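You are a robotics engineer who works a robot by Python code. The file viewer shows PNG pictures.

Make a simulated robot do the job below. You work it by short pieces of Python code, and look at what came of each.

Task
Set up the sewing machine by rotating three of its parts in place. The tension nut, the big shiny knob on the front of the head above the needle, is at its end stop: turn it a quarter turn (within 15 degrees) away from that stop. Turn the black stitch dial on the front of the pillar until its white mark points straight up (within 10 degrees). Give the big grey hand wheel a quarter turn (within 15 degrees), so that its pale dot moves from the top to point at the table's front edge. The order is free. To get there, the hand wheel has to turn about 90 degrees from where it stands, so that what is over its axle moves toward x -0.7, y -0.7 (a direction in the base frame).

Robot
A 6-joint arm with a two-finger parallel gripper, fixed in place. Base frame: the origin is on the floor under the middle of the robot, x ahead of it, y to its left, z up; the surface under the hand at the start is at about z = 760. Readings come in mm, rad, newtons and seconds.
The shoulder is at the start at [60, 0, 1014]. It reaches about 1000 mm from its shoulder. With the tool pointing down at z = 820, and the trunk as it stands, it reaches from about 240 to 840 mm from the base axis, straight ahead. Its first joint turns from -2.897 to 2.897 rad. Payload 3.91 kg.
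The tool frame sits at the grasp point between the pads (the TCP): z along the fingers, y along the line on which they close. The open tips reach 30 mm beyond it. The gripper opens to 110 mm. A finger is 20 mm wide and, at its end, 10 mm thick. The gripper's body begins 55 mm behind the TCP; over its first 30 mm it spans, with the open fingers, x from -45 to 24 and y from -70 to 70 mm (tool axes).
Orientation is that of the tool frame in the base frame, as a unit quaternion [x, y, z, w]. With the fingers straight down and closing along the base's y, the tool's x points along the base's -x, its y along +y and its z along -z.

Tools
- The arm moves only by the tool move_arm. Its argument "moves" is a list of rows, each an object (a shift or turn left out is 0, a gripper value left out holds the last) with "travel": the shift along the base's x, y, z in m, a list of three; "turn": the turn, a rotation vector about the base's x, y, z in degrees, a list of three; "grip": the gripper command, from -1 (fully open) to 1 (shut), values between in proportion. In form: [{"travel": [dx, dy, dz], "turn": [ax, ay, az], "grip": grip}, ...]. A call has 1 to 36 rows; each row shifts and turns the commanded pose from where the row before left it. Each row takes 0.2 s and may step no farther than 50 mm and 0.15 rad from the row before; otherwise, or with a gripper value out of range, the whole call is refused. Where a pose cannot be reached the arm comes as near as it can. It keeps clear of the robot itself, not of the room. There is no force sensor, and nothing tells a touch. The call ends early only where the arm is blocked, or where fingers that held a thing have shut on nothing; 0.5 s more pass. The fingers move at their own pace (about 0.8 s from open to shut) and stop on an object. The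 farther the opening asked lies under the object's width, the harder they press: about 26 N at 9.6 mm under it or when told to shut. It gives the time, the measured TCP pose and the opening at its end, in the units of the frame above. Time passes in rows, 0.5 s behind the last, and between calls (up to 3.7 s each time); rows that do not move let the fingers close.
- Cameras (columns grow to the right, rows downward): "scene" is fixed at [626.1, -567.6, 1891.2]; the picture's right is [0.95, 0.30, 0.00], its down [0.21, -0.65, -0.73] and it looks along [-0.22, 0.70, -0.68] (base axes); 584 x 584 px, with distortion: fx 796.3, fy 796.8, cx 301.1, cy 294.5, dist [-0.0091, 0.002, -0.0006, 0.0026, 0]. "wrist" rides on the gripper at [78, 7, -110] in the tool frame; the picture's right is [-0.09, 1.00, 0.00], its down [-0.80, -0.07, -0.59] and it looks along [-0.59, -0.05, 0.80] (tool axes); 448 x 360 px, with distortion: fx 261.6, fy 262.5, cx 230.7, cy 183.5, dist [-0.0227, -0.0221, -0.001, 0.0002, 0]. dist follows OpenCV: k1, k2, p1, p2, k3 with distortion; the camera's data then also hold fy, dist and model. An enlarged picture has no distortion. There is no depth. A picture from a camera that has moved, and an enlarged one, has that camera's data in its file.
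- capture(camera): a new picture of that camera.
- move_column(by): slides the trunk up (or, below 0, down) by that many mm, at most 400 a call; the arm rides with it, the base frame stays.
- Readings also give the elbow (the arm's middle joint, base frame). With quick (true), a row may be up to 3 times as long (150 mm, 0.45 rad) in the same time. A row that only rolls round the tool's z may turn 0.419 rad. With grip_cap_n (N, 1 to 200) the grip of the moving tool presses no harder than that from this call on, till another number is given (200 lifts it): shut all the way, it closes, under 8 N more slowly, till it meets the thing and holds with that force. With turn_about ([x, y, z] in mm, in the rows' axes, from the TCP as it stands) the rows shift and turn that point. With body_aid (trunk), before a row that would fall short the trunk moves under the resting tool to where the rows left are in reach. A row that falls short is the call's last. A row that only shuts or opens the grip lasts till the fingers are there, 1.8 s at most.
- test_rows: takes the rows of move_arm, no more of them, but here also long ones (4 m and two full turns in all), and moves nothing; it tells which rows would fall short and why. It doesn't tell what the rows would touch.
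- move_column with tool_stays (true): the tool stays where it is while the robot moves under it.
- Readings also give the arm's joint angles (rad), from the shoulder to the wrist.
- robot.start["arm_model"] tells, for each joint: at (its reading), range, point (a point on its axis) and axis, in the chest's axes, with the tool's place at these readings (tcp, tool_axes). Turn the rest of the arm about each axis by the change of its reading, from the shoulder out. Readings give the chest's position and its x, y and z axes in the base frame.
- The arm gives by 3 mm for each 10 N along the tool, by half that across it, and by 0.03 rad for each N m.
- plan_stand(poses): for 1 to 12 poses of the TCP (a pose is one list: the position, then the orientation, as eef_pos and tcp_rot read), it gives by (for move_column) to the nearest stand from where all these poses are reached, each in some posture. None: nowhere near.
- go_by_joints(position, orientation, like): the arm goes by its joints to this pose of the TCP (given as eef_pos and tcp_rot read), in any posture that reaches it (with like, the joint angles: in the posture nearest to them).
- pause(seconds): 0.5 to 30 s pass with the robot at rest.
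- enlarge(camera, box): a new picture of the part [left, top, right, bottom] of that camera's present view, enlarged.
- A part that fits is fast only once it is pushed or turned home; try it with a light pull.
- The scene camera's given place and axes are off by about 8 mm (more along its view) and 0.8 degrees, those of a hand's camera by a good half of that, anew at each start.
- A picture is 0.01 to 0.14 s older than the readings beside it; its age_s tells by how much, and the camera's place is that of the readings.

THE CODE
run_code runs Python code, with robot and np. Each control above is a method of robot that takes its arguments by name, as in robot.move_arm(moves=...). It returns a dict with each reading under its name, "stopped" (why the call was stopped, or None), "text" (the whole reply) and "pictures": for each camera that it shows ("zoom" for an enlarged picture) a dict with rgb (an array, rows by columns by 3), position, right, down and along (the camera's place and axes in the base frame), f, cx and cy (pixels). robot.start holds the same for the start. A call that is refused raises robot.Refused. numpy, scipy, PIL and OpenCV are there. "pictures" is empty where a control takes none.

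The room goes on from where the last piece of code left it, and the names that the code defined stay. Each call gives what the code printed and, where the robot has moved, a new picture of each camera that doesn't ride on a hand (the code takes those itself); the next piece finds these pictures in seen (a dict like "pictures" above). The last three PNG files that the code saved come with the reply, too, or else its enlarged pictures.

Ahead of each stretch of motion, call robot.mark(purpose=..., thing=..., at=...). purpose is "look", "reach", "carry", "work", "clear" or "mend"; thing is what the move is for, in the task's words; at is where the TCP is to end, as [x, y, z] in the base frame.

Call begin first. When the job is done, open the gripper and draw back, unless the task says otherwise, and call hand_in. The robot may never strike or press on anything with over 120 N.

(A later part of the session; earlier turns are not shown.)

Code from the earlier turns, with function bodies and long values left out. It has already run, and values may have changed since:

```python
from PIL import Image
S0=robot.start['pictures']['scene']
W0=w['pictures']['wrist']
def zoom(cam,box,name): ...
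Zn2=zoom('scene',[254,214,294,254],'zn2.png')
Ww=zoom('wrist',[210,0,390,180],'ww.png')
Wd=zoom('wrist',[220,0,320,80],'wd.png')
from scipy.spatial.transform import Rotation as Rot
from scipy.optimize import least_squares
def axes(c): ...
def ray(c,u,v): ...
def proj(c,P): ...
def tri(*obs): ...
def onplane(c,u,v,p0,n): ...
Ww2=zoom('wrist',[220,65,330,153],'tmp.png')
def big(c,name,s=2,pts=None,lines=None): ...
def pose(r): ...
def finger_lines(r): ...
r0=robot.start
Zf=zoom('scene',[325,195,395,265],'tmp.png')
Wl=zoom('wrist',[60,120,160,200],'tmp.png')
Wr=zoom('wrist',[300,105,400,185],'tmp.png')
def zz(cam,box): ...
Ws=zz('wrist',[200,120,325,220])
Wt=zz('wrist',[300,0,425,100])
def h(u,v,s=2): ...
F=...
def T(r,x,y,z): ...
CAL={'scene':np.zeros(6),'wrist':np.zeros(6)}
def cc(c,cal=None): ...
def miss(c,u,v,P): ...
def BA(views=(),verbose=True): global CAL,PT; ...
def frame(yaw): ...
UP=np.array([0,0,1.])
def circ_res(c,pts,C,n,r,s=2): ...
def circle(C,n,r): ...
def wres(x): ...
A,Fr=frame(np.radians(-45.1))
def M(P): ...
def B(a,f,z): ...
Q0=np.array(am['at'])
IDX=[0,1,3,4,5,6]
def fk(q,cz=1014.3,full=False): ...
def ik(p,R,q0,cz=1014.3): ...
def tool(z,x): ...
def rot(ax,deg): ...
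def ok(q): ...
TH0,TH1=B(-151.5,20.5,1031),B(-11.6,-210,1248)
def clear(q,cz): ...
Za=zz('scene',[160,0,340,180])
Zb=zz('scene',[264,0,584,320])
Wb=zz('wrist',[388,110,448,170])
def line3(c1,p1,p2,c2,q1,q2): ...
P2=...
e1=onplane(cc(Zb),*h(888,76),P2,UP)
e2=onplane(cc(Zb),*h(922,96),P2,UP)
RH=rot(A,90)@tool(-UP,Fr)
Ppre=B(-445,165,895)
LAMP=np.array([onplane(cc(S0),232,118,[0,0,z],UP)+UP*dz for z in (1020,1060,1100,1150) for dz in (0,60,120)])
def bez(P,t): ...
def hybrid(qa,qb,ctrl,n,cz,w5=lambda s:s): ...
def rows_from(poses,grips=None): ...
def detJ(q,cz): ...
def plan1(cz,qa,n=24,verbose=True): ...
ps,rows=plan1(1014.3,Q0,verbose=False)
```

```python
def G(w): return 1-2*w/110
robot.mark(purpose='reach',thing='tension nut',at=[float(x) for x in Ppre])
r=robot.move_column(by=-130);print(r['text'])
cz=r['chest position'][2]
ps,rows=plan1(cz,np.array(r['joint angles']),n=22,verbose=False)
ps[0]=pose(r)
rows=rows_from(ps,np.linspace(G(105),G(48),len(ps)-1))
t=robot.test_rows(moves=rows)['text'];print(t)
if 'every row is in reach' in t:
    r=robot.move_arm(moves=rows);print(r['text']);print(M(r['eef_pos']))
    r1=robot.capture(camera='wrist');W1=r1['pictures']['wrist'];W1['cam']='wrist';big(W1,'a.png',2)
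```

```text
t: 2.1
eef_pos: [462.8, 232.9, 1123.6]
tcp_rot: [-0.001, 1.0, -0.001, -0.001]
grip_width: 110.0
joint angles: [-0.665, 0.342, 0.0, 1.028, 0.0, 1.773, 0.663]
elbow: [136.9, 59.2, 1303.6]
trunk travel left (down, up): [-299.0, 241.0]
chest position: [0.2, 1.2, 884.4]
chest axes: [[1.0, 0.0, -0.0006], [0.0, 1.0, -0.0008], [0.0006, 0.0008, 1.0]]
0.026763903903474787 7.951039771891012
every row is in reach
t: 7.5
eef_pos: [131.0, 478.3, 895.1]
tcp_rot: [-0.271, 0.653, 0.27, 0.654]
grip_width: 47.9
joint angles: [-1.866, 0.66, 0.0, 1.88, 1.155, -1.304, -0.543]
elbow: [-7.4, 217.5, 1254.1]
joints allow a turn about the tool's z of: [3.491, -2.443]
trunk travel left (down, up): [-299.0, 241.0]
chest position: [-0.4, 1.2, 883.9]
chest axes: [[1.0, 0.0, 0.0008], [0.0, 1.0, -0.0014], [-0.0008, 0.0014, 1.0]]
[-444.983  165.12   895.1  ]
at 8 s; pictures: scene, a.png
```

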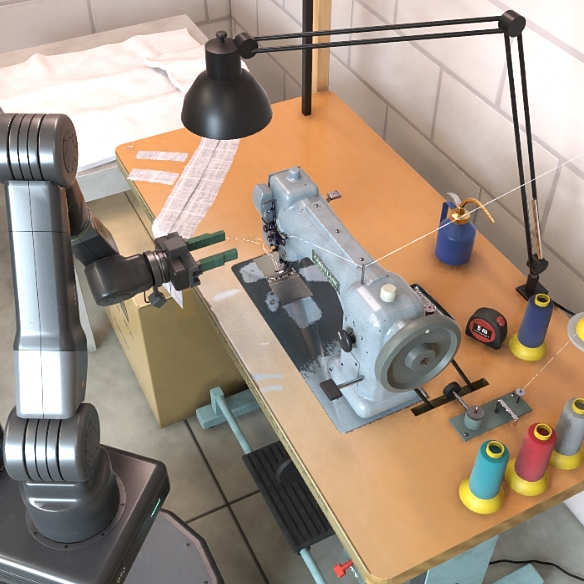

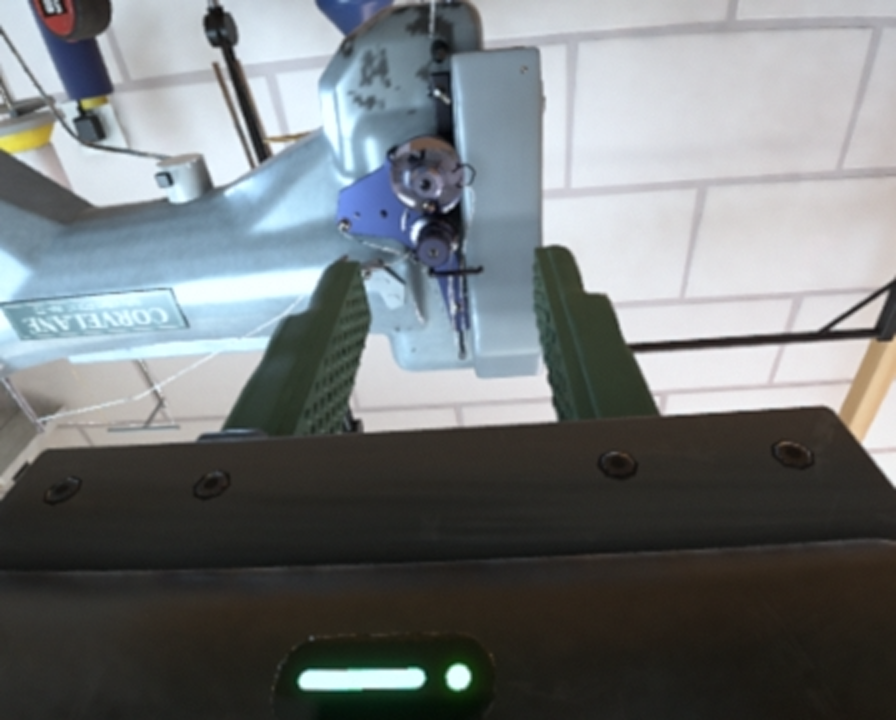

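```python
Wn=zz('wrist',[160,60,270,148]);big(Wn,'a.png',2)
Wn2=zz('wrist',[183,62,245,112]);big(Wn2,'b.png',2)
Zf1=zz('scene',[180,215,250,285]);big(cc(Zf1),'c.png',2,lines=finger_lines(r1))
```

```text
Traceback (most recent call last):
  File "code19", line 3, in <module>
    Zf1=zz('scene',[180,215,250,285]);big(cc(Zf1),'c.png',2,lines=finger_lines(r1))
                                                                  ~~~~~~~~~~~~^^^^
  File "code6", line 3, in finger_lines
    p,R=pose(r);g=r['grip_width']/2;L=[]
        ~~~~^^^
  File "code6", line 1, in pose
    def pose(r): return np.array(r['eef_pos'],float),Rot.from_quat(r['tcp_rot']).as_matrix()
                                 ~^^^^^^^^^^^
KeyError: 'eef_pos'
at 8 s; pictures: a.png, b.png
```

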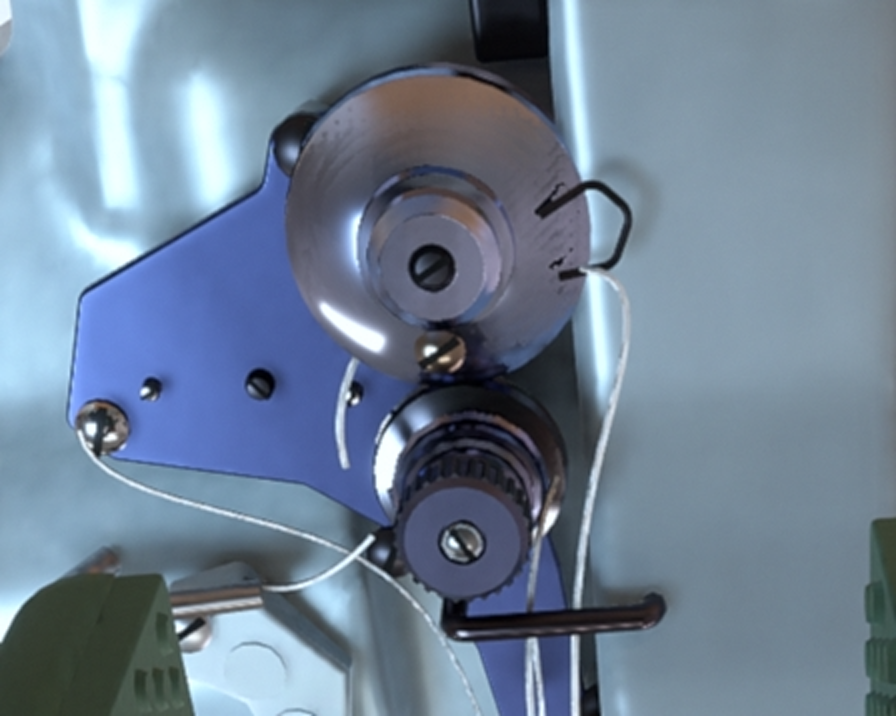

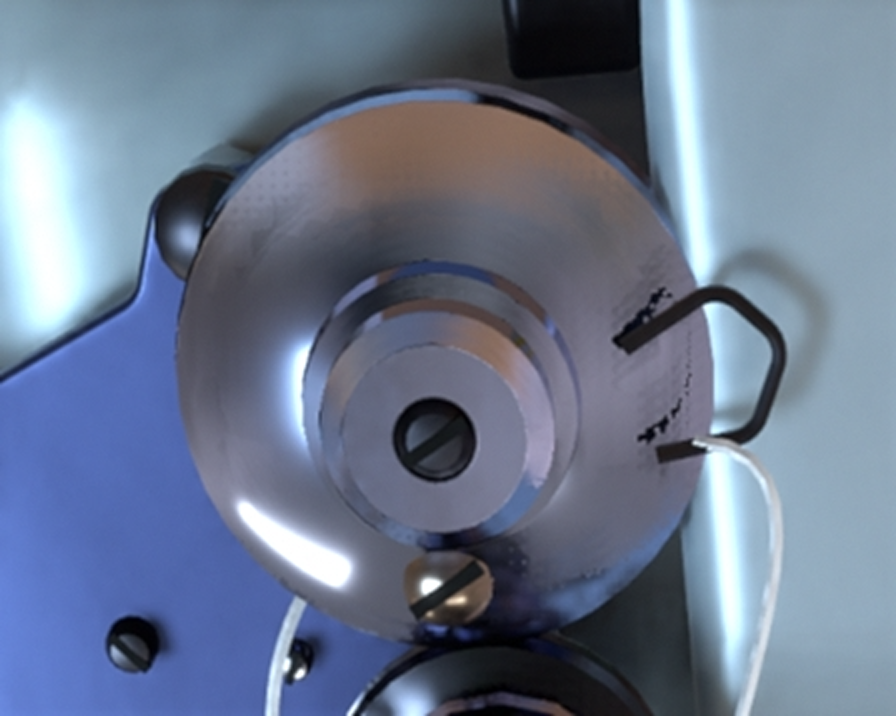

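```python
r1=r
big(cc(Zf1),'c.png',2,lines=finger_lines(r1))
Wf1=zz('wrist',[155,105,305,225]);big(cc(Wf1),'b.png',2,lines=finger_lines(r1))
Zn3=zz('scene',[250,210,302,262]);big(Zn3,'a.png',2)
for nm,o in {'nutc':((Zn2,191,367),(Wn2,*h(435,441))),'brass':((Zn2,237,292),(Wn2,*h(447,590))),'upc':((Zn2,148,221),(Wn,*h(462,542))),'s1':((Zn2,372,335),(Wn,*h(260,384))),'s2':((Zn2,410,390),(Wn,*h(150,389))),'s3':((Zn2,339,279),(Wn,*h(353,395))),'guide':((Zn2,185,147),(Wn,*h(455,628)))}.items():
    P,e=tri(*[(cc(c),u,v) for c,u,v in o]);print(nm,M(P).round(1),e)
```

```text
nutc [-435.    61.7  889.3] [0.4, 0.4]
brass [-434.2   55.1  900.2] [0.3, 0.3]
upc [-435.3   67.1  915.8] [0.3, 0.3]
s1 [-413.3   45.6  905.1] [0.5, 0.5]
s2 [-401.4   45.9  904.7] [0.3, 0.3]
s3 [-423.2   45.5  907.1] [0.5, 0.5]
guide [-433.1   62.4  927.9] [0.1, 0.1]
at 8 s; pictures: c.png, b.png, a.png
```

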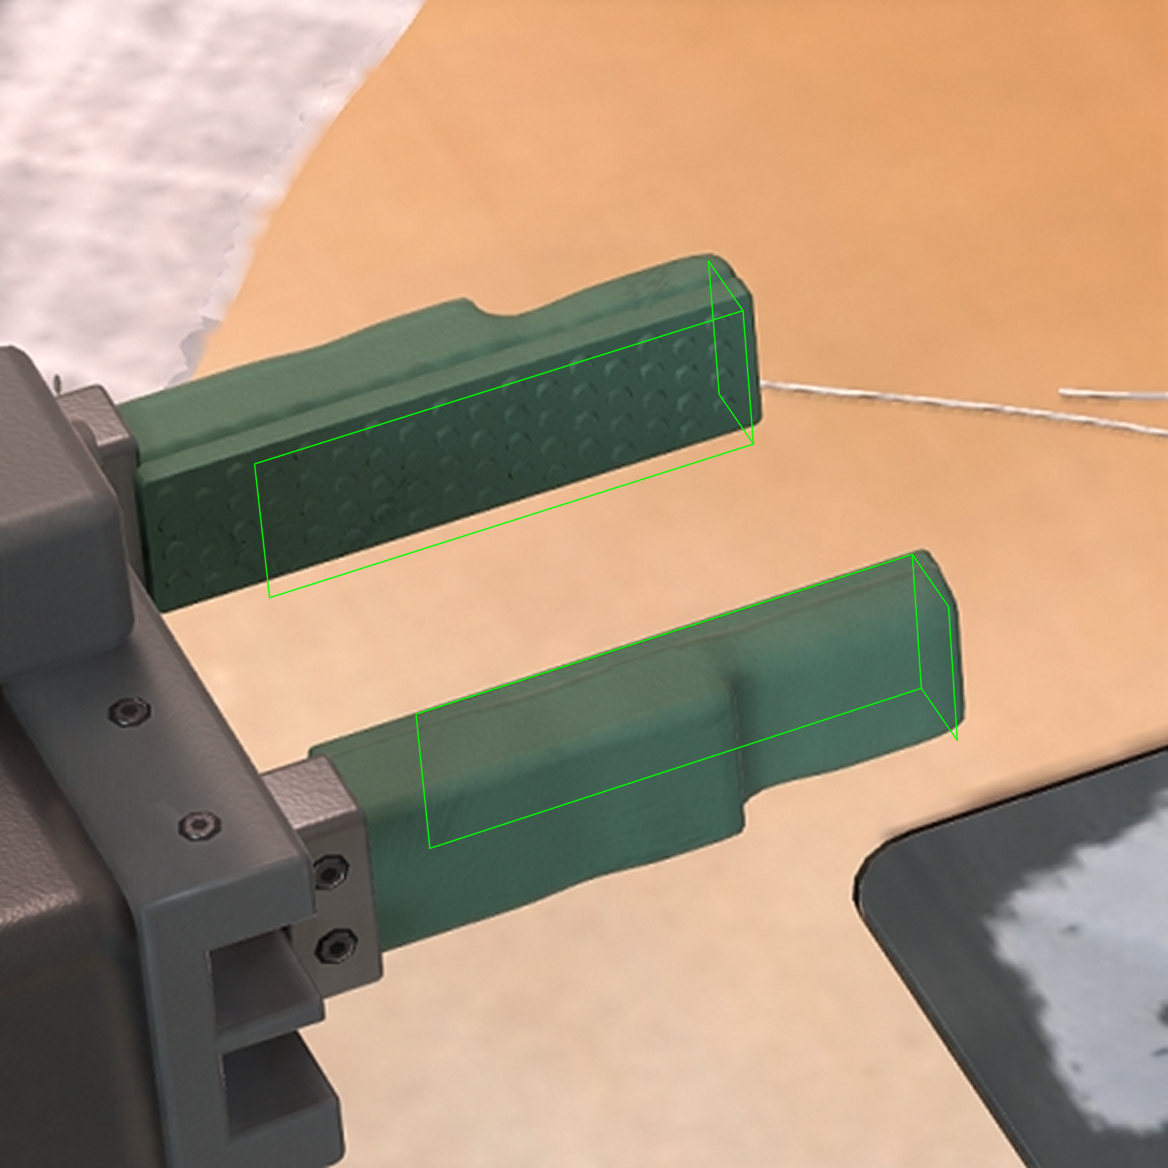

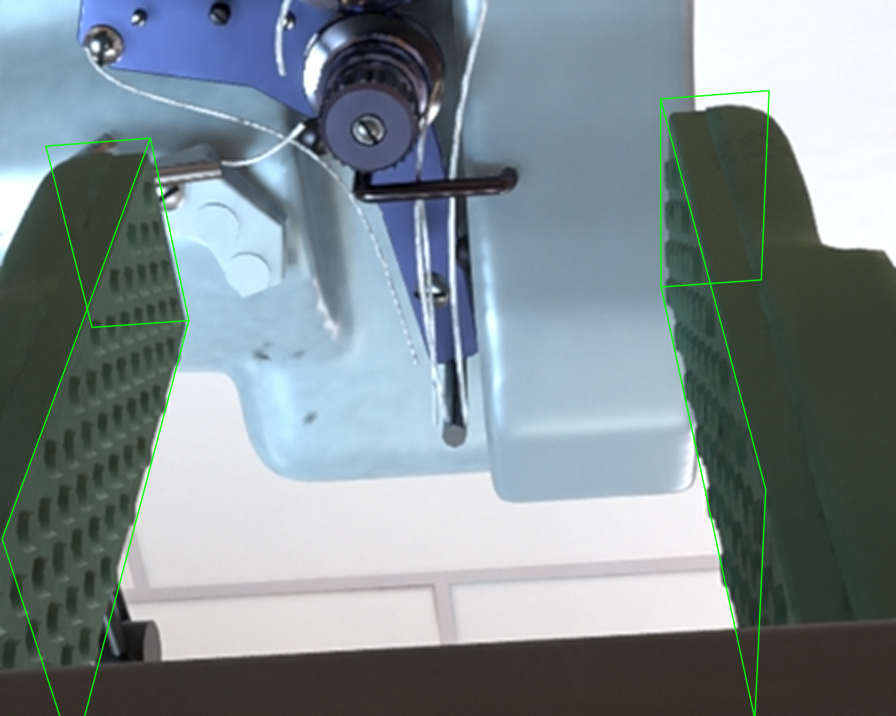

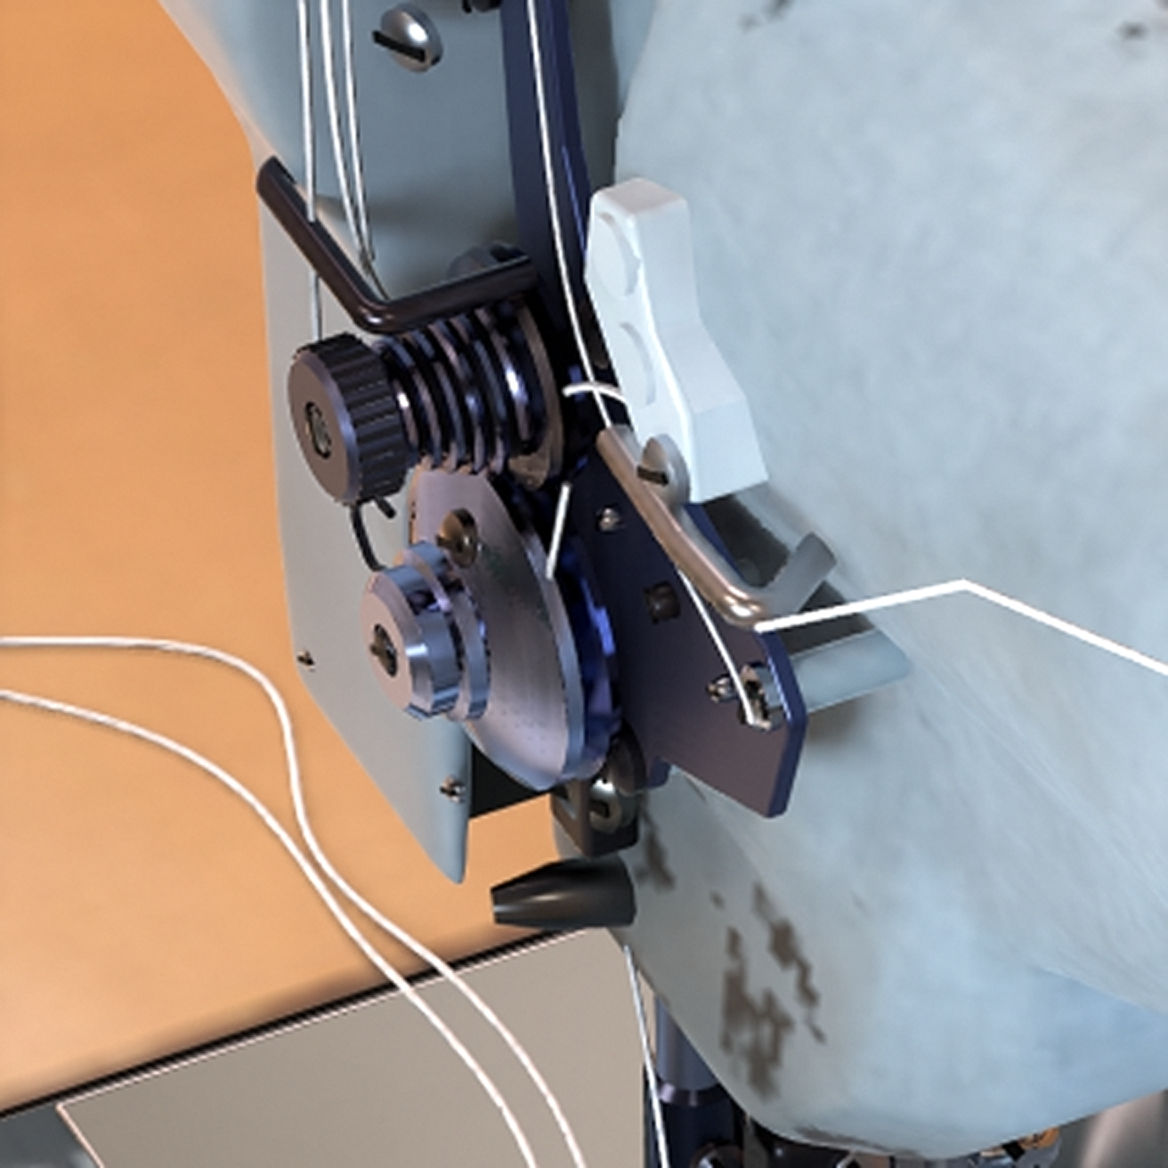

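```python
for rr,c in((r0,W0),(r1,W1),(r1,Wf1)):
    p,R=pose(rr);print(R.T@(c['position']-p),(R.T@axes(c)).T.round(4).tolist())
Wfl=zz('wrist',[150,115,220,171]);big(cc(Wfl),'a.png',2,lines=finger_lines(r1))
Wfr=zz('wrist',[245,110,315,166]);big(cc(Wfr),'b.png',2,lines=finger_lines(r1))
Wq=zz('wrist',[0,120,125,220]);big(cc(Wq),'c.png',2,pts=[PT['post'],TH0])
```

```text
[  78.188    5.956 -109.3  ] [[-0.0907, 0.9959, 0.0024], [-0.8014, -0.0716, -0.5939], [-0.5912, -0.0558, 0.8046]]
[  77.106    5.746 -109.381] [[-0.0871, 0.9962, 0.0], [-0.8014, -0.0701, -0.5941], [-0.5918, -0.0518, 0.8044]]
[  77.106    5.746 -109.381] [[-0.0871, 0.9962, 0.0], [-0.8014, -0.0701, -0.5941], [-0.5918, -0.0518, 0.8044]]
at 8 s; pictures: a.png, b.png, c.png
```

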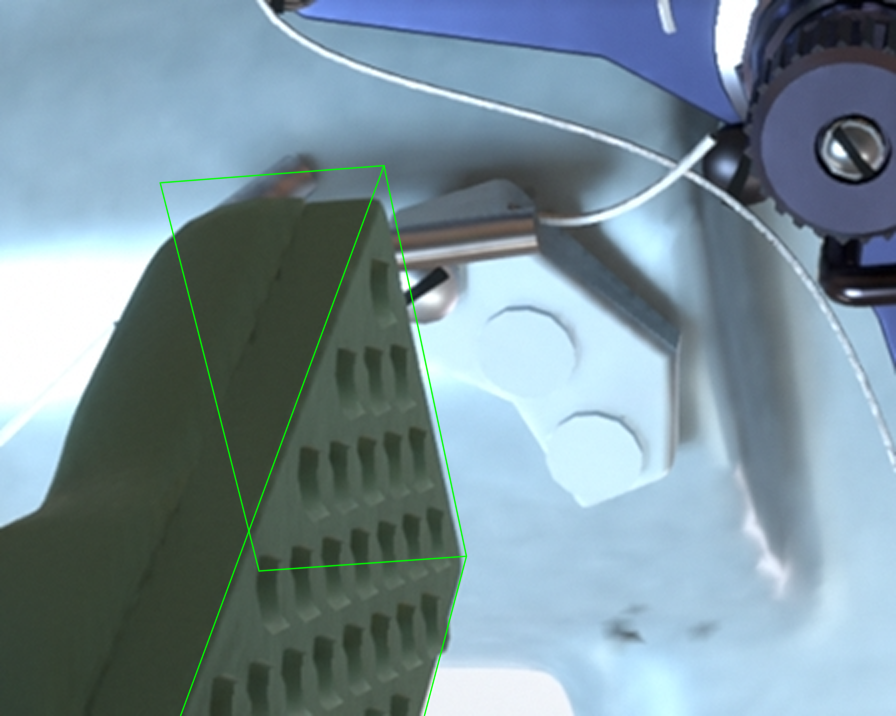

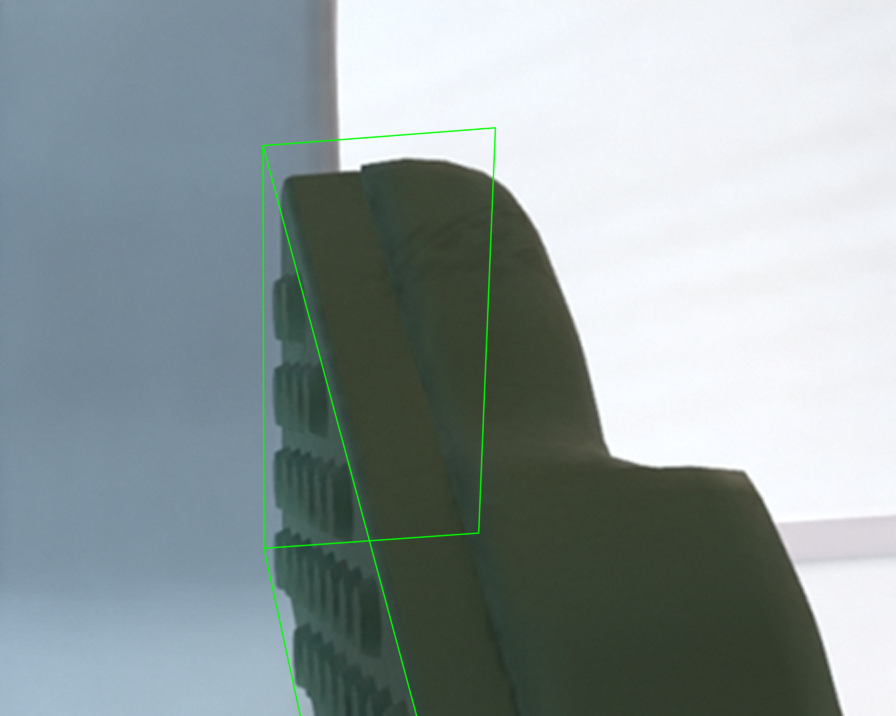

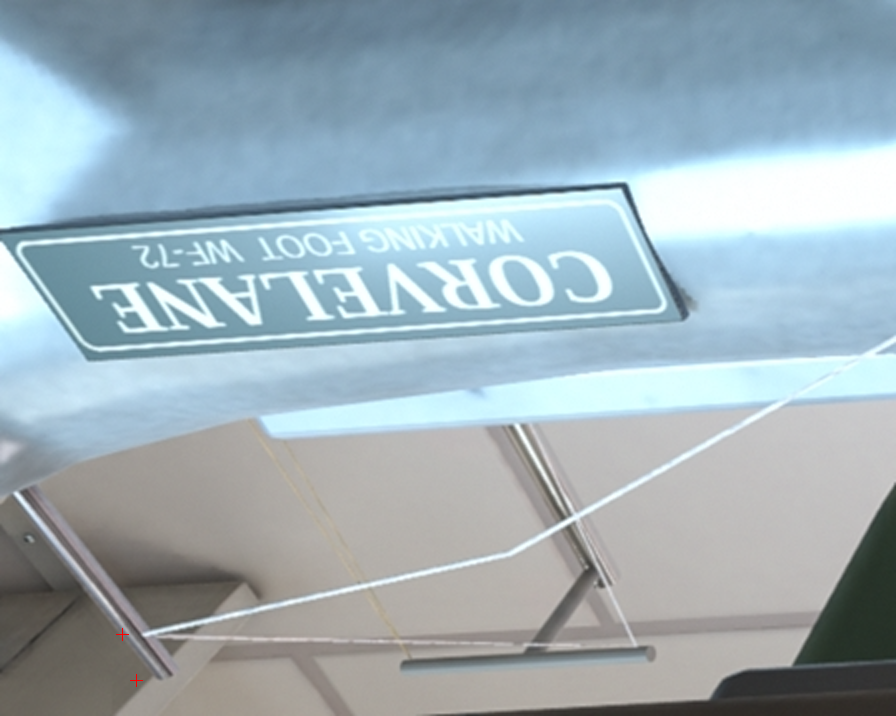

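```python
CT=np.array([77.8,6.5,-109.7]);CR=Rot.from_matrix([pose(r0)[1].T@axes(W0),pose(r1)[1].T@axes(W1)]).mean().as_matrix()
def toolc(c):
    R=axes(c)@CR.T;return np.array(c['position'])-R@CT,R
def TC(c,x,y,z):
    p,R=toolc(c);return p+R@np.array([x,y,z],float)
def TM(r,c,*x): return (T(r,*x)+TC(c,*x))/2
for c in (W0,Ww,Wd,Ww2,Wl,Wr,Ws,Wt,Wb): c['view']='v0'
for c in (W1,Wn,Wn2,Wf1,Wfl,Wfr,Wq): c['view']='v1'
g0=55.4;g1=24.35
KN=[(Wl,*h(606,137),TC(Wl,10,-g0,30),.3),(Wl,*h(696,385),TC(Wl,-10,-g0,30),.3),
    (Wr,*h(204,140),TC(Wl,10,g0,30),.3),(Wr,*h(168,412),TC(Wl,-10,g0,30),.3),
    (Wfl,*h(381,198),TC(W1,10,-g1,30),.3),(Wfl,*h(463,575),TC(W1,-10,-g1,30),.3),(Wfr,*h(282,176),TC(W1,10,g1,30),.3),(Wfr,*h(283,570),TC(W1,-10,g1,30),.6),
    (Zf,*h(961,154),TM(r0,W0,-10,g0,30),.8),(Zf,*h(319,1056),TM(r0,W0,10,-65,30),1.5),(Zf,*h(580,1107),TM(r0,W0,-10,-65,30),1.5),
    (Zf1,*h(752,295),TM(r1,W1,-10,g1,30),.6),(Zf1,*h(763,422),TM(r1,W1,10,g1,30),.6),(Zf1,*h(925,547),TM(r1,W1,-10,-g1,30),.6)]
F.update({'nutc':[(Zn2,191,367),(Wn2,*h(435,441))],'brass':[(Zn2,237,292),(Wn2,*h(447,590))],'upc':[(Zn2,148,221),(Wn,*h(462,542))],'s1':[(Zn2,372,335),(Wn,*h(260,384))],'s2':[(Zn2,410,390),(Wn,*h(150,389))],'s3':[(Zn2,339,279),(Wn,*h(353,395))]})
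F['post'].append((Wq,*h(166,674)))
BA(views=('v0','v1'),verbose=False)
for n in PT: print(n,M(PT[n]).round(1),[round(float(np.linalg.norm(miss(cc(c),u,v,PT[n]))),2) for c,u,v in F[n]])
def nov(c): d=dict(c);d.pop('view',None);return d
print([miss(cc(nov(c)),u,v,P).round(1) for c,u,v,P,s in KN])
NC=PT['nutc']
# profile circles: radius & depth from the wrist picture, centre on the knob axis
prof={'face':[(342,440),(435,345),(527,440),(435,531)],'hub':[(323,425),(438,310),(553,425),(355,345),(520,343)],'collar':[(302,405),(440,275),(580,405),(340,313),(538,312)],'disc':[(178,365),(445,101),(714,365),(255,180),(632,178),(300,597),(640,565)]}
L=[]
for k,pts in prof.items():
    s=least_squares(lambda x:circ_res(Wn2,pts,NC+x[0]*Fr+x[2]*A,Fr,x[1]),[-3,{'face':5,'hub':6,'collar':8,'disc':16}[k],0]);print(k,s.x,np.abs(s.fun).max());L.append(circle(NC+s.x[0]*Fr,Fr,s.x[1]))
s=least_squares(lambda x:circ_res(Wn,[(395,540),(462,474),(531,540),(462,601)],PT['upc']+x[0]*Fr,Fr,x[1]),[-1,7]);print('upper',s.x);L.append(circle(PT['upc']+s.x[0]*Fr,Fr,s.x[1]))
big(cc(Zn3),'a.png',2,lines=L)
for nm,o in {'wire end':((Zn3,*h(392,514)),(Wn2,*h(660,454))),'wire c':((Zn3,*h(357,520)),(Wn2,*h(778,352))),'cover screw':((Zn3,*h(305,659)),(W1,*h(524,70))),'guide end':((Zn3,*h(268,168)),(Wn,*h(655,612))),'bar end':((Zn3,*h(745,610)),(Wn,*h(80,610)))}.items():
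    P,e=tri(*[(cc(c),u,v) for c,u,v in o]);print(nm,M(P).round(1),e)
```

```text
scene [ 0.116 -2.523 12.252] [-1.301  0.333 -0.267]
wrist [4.658 3.484 6.081] [-0.051 -0.136 -0.344]
v0 [-0.067  0.354  0.284] [0.104 0.03  0.074]
v1 [-0.086 -0.275 -0.062] [ 0.109  0.071 -0.098]
cap [-106.2    2.1 1011.7] [0.06, 0.06]
post [-151.2   24.3 1039.2] [0.15, 0.19, 0.33]
hole [-146.3  -20.9  995.9] [0.02, 0.02]
redbob [-228.5 -190.5  770.9] [0.02, 0.02]
screw1 [-201.6   -4.4  994.6] [0.21, 0.22]
sp1 [-117.4   30.   992. ] [0.02, 0.06, 0.08]
sp2 [-70.6  29.3 984.4] [0.06, 0.07]
sp3 [-66.1  40.  969.7] [0.05, 0.05]
sp4 [-149.5   20.5  993. ] [0.08, 0.08]
bed1 [-120.6   75.9  757.4] [0.12, 0.14]
bed2 [-108.6   77.5  757.6] [0.08, 0.1]
plR [-100.5   56.7  862.9] [0.2, 0.22]
mo [-131.7   75.1  920.4] [0.22, 0.25]
mi [-121.8   75.6  913.9] [0.04, 0.04]
teal [153.9 -36.5 886.3] [0.14, 0.14]
red [ 160.6 -122.   885.3] [0.22, 0.22]
wscrew [  17.  -208.   761.1] [0.05, 0.05]
wpost [  32.8 -202.7  796.5] [0.25, 0.25]
wcorner [  57.3 -218.8  757.5] [0.3, 0.3]
slot1 [ -42.6 -187.4  757. ] [0.06, 0.06]
slot2 [ -25.6 -188.2  756.3] [0.03, 0.03]
dot [   1.7    2.4 1015.1] [0.11, 0.11]
nutc [-433.6   63.3  888.6] [0.1, 0.11]
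brass [-432.7   56.6  899.4] [0.08, 0.08]
upc [-433.8   68.6  915. ] [0.14, 0.14]
s1 [-411.8   47.1  904.3] [0.03, 0.04]
s2 [-399.9   47.4  903.9] [0.1, 0.11]
s3 [-421.7   47.   906.4] [0.03, 0.04]
[array([ 0.1, -0.1]), array([0.1, 0.6]), array([-0.2, -0.3]), array([-0.2,  0.1]), array([ 0.3, -0.2]), array([0.4, 0.1]), array([-0.4, -0.2]), array([-0.3, -0. ]), array([ 0. , -0.1]), array([ 0.5, -0.8]), array([ 0.3, -0.5]), array([-0.1, -0.1]), array([-0.1,  0.6]), array([-0.1, -0.6])]
face [-0.023  5.137 -0.05 ] 0.01286060687926481
hub [-1.969  6.455 -0.211] 0.13319036557412034
collar [-3.787  7.892 -0.261] 0.15286412250778422
disc [-9.995 15.438 -0.202] 0.23349410770914264
upper [-1.006  7.04 ]
wire end [-445.8   56.6  892.5] [0.0, 0.0]
wire c [-452.8   56.9  887. ] [0.3, 0.3]
cover screw [-474.    52.5  852.8] [0.3, 0.3]
guide end [-453.3   63.5  927.2] [0.4, 0.4]
bar end [-386.8   52.   926. ] [1.3, 1.3]
at 8 s; pictures: a.png
```

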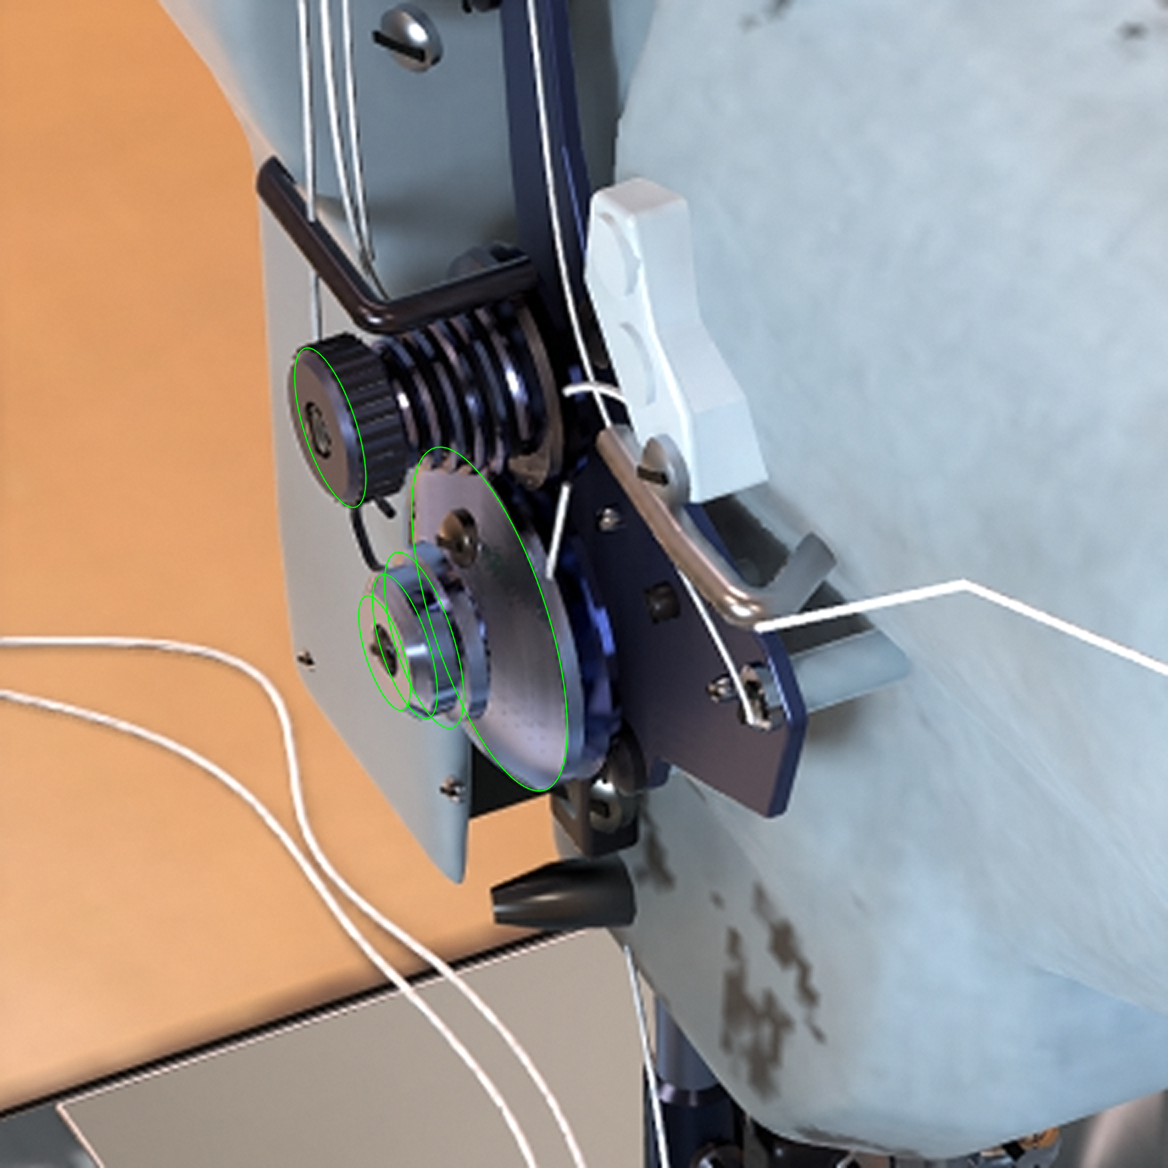

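```python
from scipy.spatial.transform import Slerp
def est(r,c):
    p,R=pose(r);p2,R2=toolc(c);return (p+p2)/2,Rot.from_matrix([R,R2]).mean().as_matrix()
def path(pa,Ra,pb,Rb,n,mid=(),rs=lambda s:s):
    sl=Slerp([0,1],Rot.from_matrix([Ra,Rb]));out=[]
    for t in np.linspace(0,1,n+1):
        s=.4*t+.6*(3*t*t-2*t**3);out.append((bez([pa,*mid,pb],s),sl(float(np.clip(rs(s),0,1))).as_matrix()))
    return out
XO=3.5
def nutpose(roll,depth):
    R=rot(-Fr,roll)@RH;return NC+(30-depth)*Fr+XO*R[:,0],R
p,R=est(r1,W1);p=p+CAL['v1'][:3]/2
pb,Rb=nutpose(-45,-8)
ps=path(p,R,pb,Rb,8)
rows=rows_from(ps,np.linspace(G(44),G(26),8))
robot.mark(purpose='reach',thing='tension nut',at=[float(x) for x in nutpose(-45,5)[0]])
r2=robot.move_arm(moves=rows);print(r2['text']);print(M(r2['eef_pos']),M(pb))
def look(box):
    c=zz('wrist',box);return c
W2=look([160,95,300,207]);Z2=zz('scene',[238,208,298,268])
big(cc(W2),'a.png',2,pts=[PT[k] for k in('nutc','brass','upc','s1','s2')])
big(cc(Z2),'b.png',2,lines=finger_lines(r2))
print(M(toolc(W2)[0]))
```

```text
t: 9.5
eef_pos: [186.4, 512.5, 885.6]
tcp_rot: [-0.499, 0.5, 0.002, 0.708]
grip_width: 26.1
joint angles: [-1.712, 0.716, 0.0, 1.815, 1.018, -1.22, -1.292]
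elbow: [23.2, 241.5, 1243.4]
joints allow a turn about the tool's z of: [4.189, -1.571]
trunk travel left (down, up): [-299.0, 241.0]
chest position: [-0.2, 1.4, 883.9]
chest axes: [[1.0, 0.0, 0.0006], [0.0, 1.0, -0.0017], [-0.0006, 0.0017, 1.0]]
[-430.103  101.737  885.6  ] [-431.139  101.258  886.082]
[-430.782  102.782  886.591]
at 9 s; pictures: scene, a.png, b.png
```

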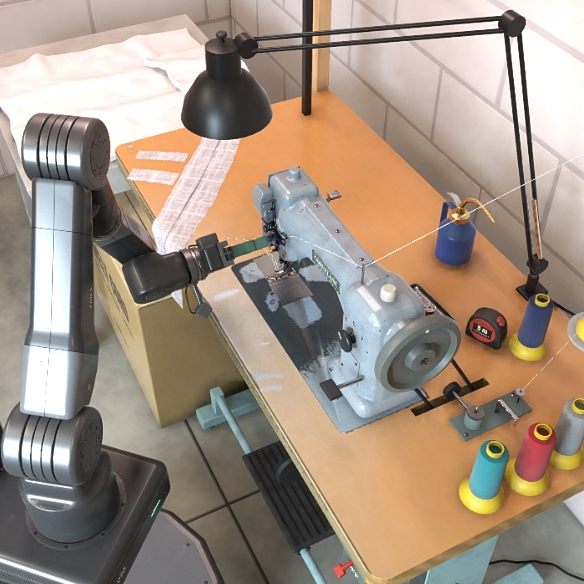

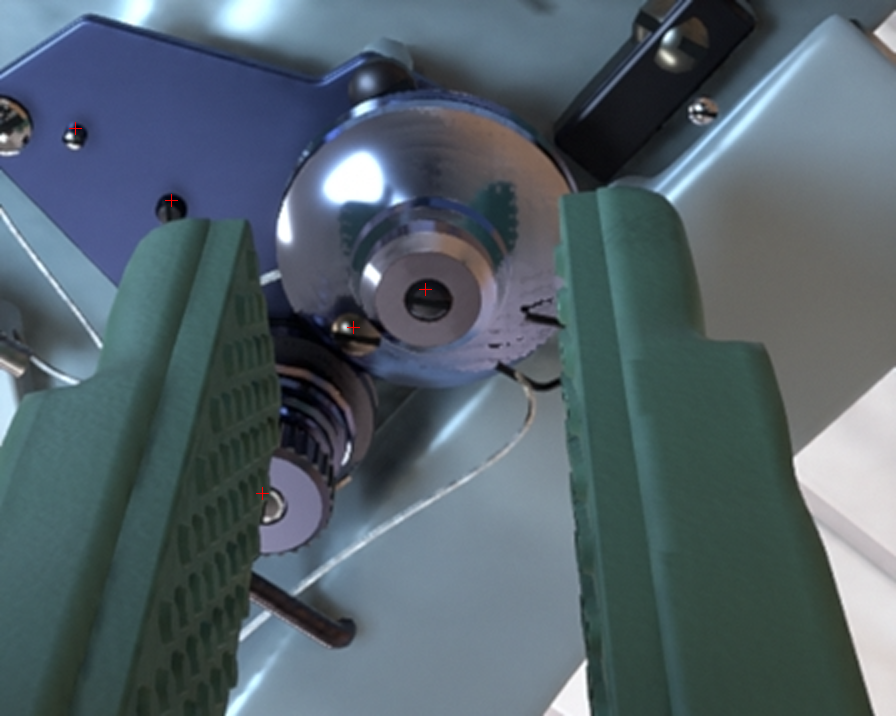

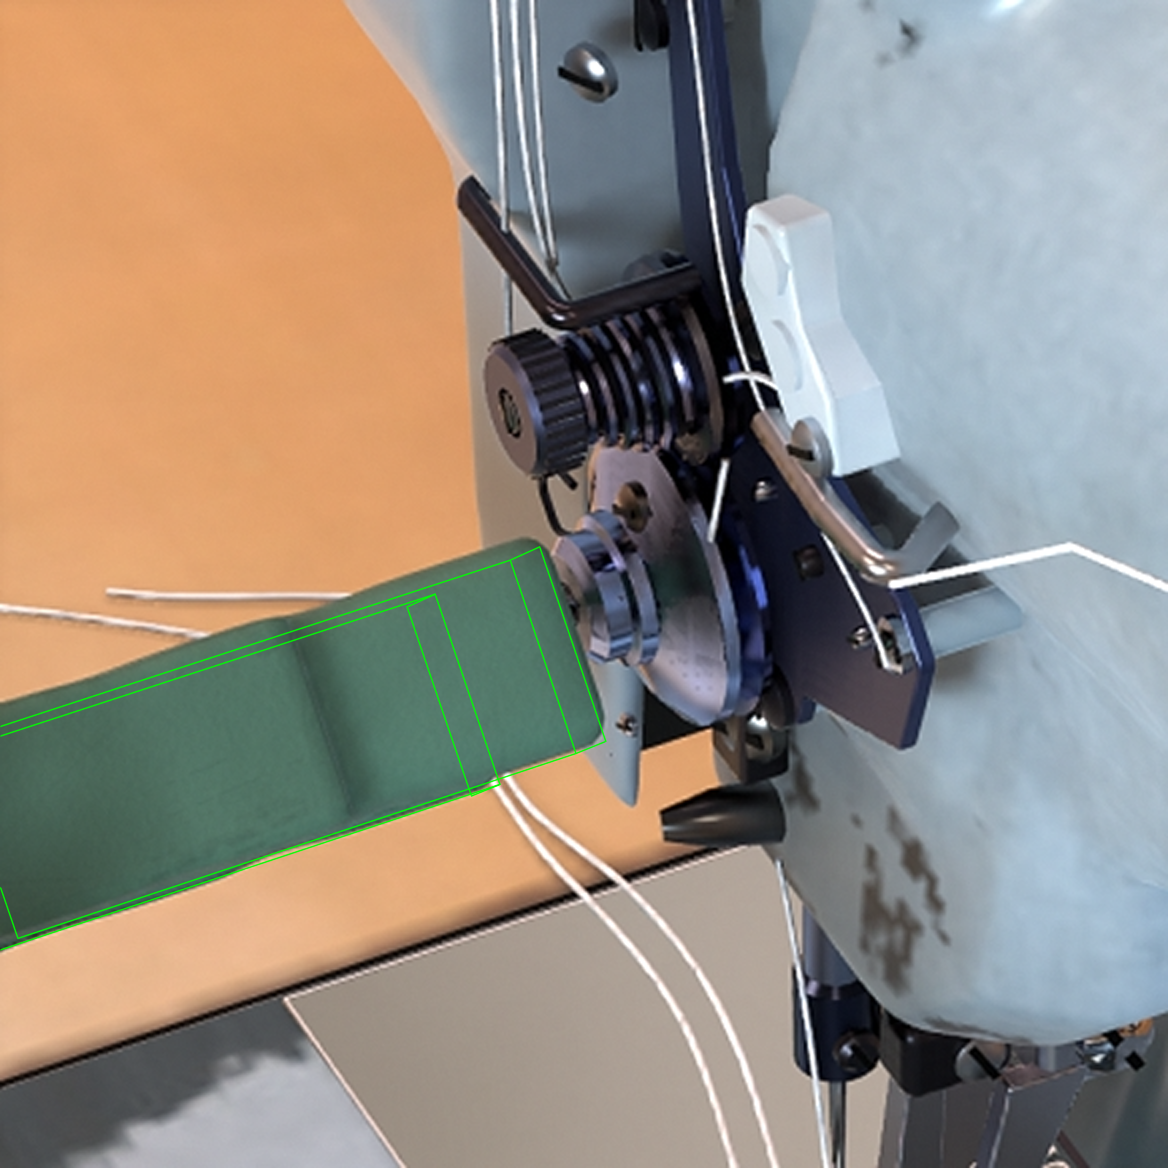

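```python
def locate(c,obs,key):
    c['view']=key
    def res(x):
        cal=dict(CAL);cal[key]=x;d=cc(c,cal)
        return np.concatenate([x[:3]/.8,x[3:]/.002]+[miss(d,u,v,P)/.2 for (u,v),P in obs])
    s=least_squares(res,np.zeros(6),x_scale=[1,1,1,.002,.002,.002]);CAL[key]=s.x
    p,R=toolc(c);Rv=Rot.from_rotvec(s.x[3:]).as_matrix();o=np.array(c['position'])
    print('view',s.x,'res',(s.fun[6:]*.2).round(2))
    return o+s.x[:3]+Rv@(p-o),Rv@R
p,R=locate(W2,[(h(428,299),PT['nutc']),(h(171,209),PT['s1']),(h(75,137),PT['s2']),(h(355,337),PT['brass']),(h(268,506),PT['upc'])],'v2')
print(M(p),'nut in tool',R.T@(NC-p),'reading',M(r2['eef_pos']))
pb,Rb=nutpose(-45,5.2)
print('rot err',np.degrees(Rot.from_matrix(Rb@R.T).as_rotvec()),'shift',M(pb)-M(p))
```

```text
view [ 1.122  0.428 -0.108 -0.     0.001 -0.   ] res [ 0.03  0.03  0.13  0.08  0.14  0.08  0.06 -0.05 -0.37 -0.19]
[-430.234  101.629  886.43 ] nut in tool [-3.719  0.785 38.39 ] reading [-430.103  101.737  885.6  ]
rot err [-0.217 -0.137 -0.303] shift [ -0.904 -13.57   -0.348]
at 9 s; pictures: none, as the robot has not moved
```

```python
ps=path(p,R,pb,Rb,4)
rows=rows_from(ps,[G(26)]*4)+[{'grip':1}]
r3=robot.move_arm(moves=rows,grip_cap_n=10);print(r3['text']);print(M(r3['eef_pos']),M(pb))
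W3=look([160,95,300,207]);Z3=zz('scene',[238,208,298,268])
big(cc(W3),'a.png',2,pts=[PT[k] for k in('s1','s2')])
big(cc(Z3),'b.png',2)
```

```text
t: 12.0
eef_pos: [194.4, 520.4, 885.3]
tcp_rot: [-0.501, 0.499, -0.003, 0.707]
grip_width: 13.9
joint angles: [-1.691, 0.726, 0.0, 1.789, 1.005, -1.201, -1.307]
elbow: [27.7, 246.9, 1240.0]
joints allow a turn about the tool's z of: [4.189, -1.571]
trunk travel left (down, up): [-299.0, 241.0]
chest position: [-0.8, 0.8, 883.9]
chest axes: [[1.0, 0.0, 0.0012], [0.0, 1.0, -0.0011], [-0.0012, 0.0011, 1.0]]
[-430.052   90.494  885.3  ] [-431.139   88.058  886.082]
at 12 s; pictures: scene, a.png, b.png
```

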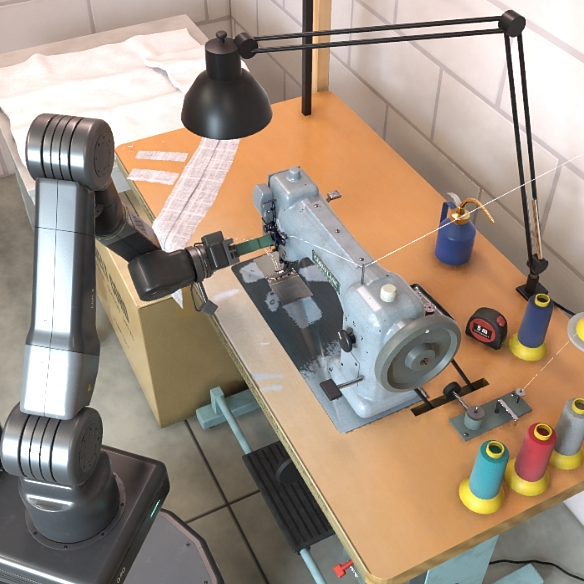

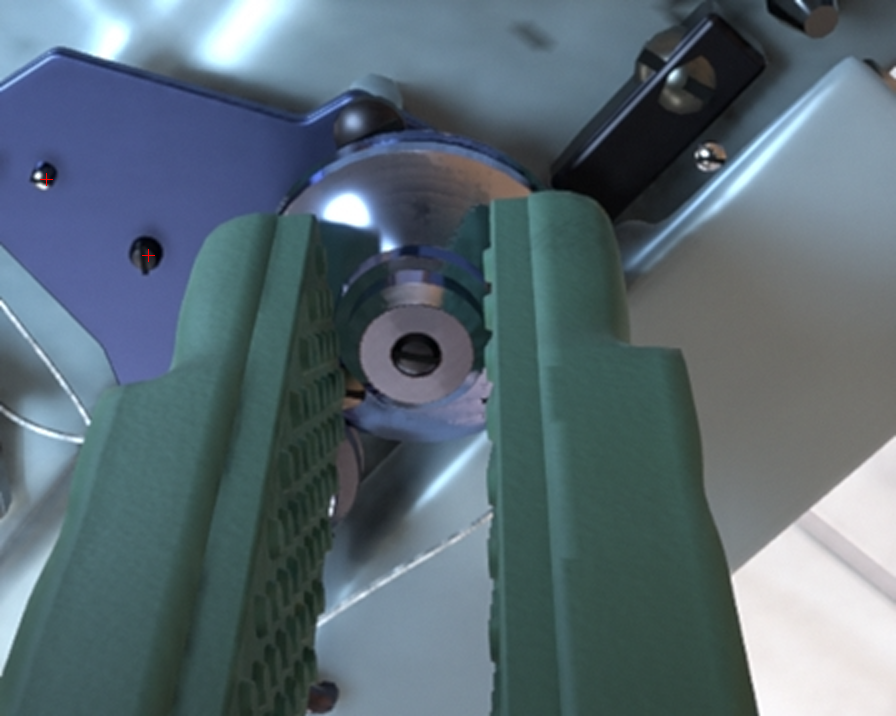

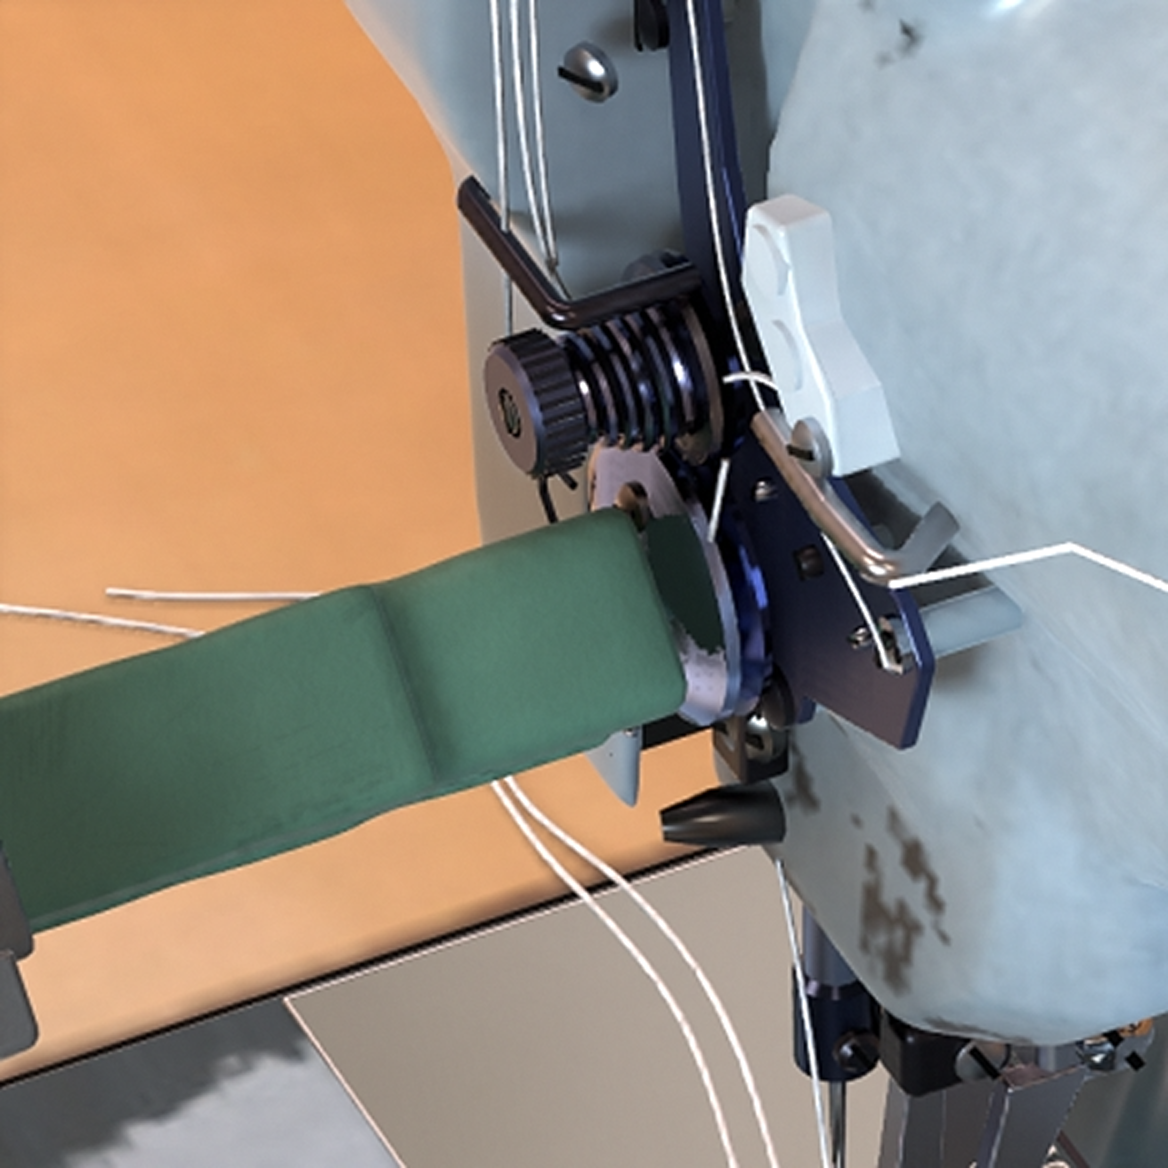

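```python
p,R=locate(W3,[(h(416,354),PT['nutc']),(h(145,254),PT['s1']),(h(43,177),PT['s2'])],'v3')
print(M(p),'nut in tool',R.T@(NC-p))
W3z=look([205,135,245,167])
robot.mark(purpose='work',thing='tension nut',at=[float(x) for x in nutpose(45,5)[0]])
def turnrows(axis,deg,n): return [{'turn':[float(x) for x in np.array(axis)*deg/n]} for _ in range(n)]
r4=robot.move_arm(moves=turnrows(-Fr,15,3),turn_about=[float(x) for x in -XO*Rb[:,0]]);print(r4['text']);print(M(r4['eef_pos']))
W4=look([160,95,300,207]);Z4=zz('scene',[238,208,298,268]);W4z=look([205,135,245,167])
big(cc(W4),'a.png',2,pts=[PT[k] for k in('s1','s2','brass')])
big(cc(Z4),'b.png',2)
Image.fromarray(np.hstack([W3z['rgb'],W4z['rgb']])).save('c.png')
```

```text
view [-0.016  0.335  0.156 -0.     0.     0.   ] res [-0.11  0.06  0.05 -0.07  0.08  0.02]
[-431.389   90.089  886.117] nut in tool [-3.269 -0.199 26.834]
t: 13.0
eef_pos: [192.9, 522.2, 884.7]
tcp_rot: [-0.43, 0.56, 0.089, 0.703]
grip_width: 13.2
joint angles: [-1.693, 0.73, 0.0, 1.787, 1.009, -1.206, -1.047]
elbow: [30.3, 246.1, 1240.2]
joints allow a turn about the tool's z of: [4.014, -1.92]
trunk travel left (down, up): [-299.0, 241.0]
chest position: [-0.2, 1.8, 884.8]
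chest axes: [[1.0, 0.0, 0.0012], [0.0, 1.0, -0.0008], [-0.0012, 0.0008, 1.0]]
[-432.386   90.286  884.7  ]
at 13 s; pictures: scene, a.png, b.png, c.png
```

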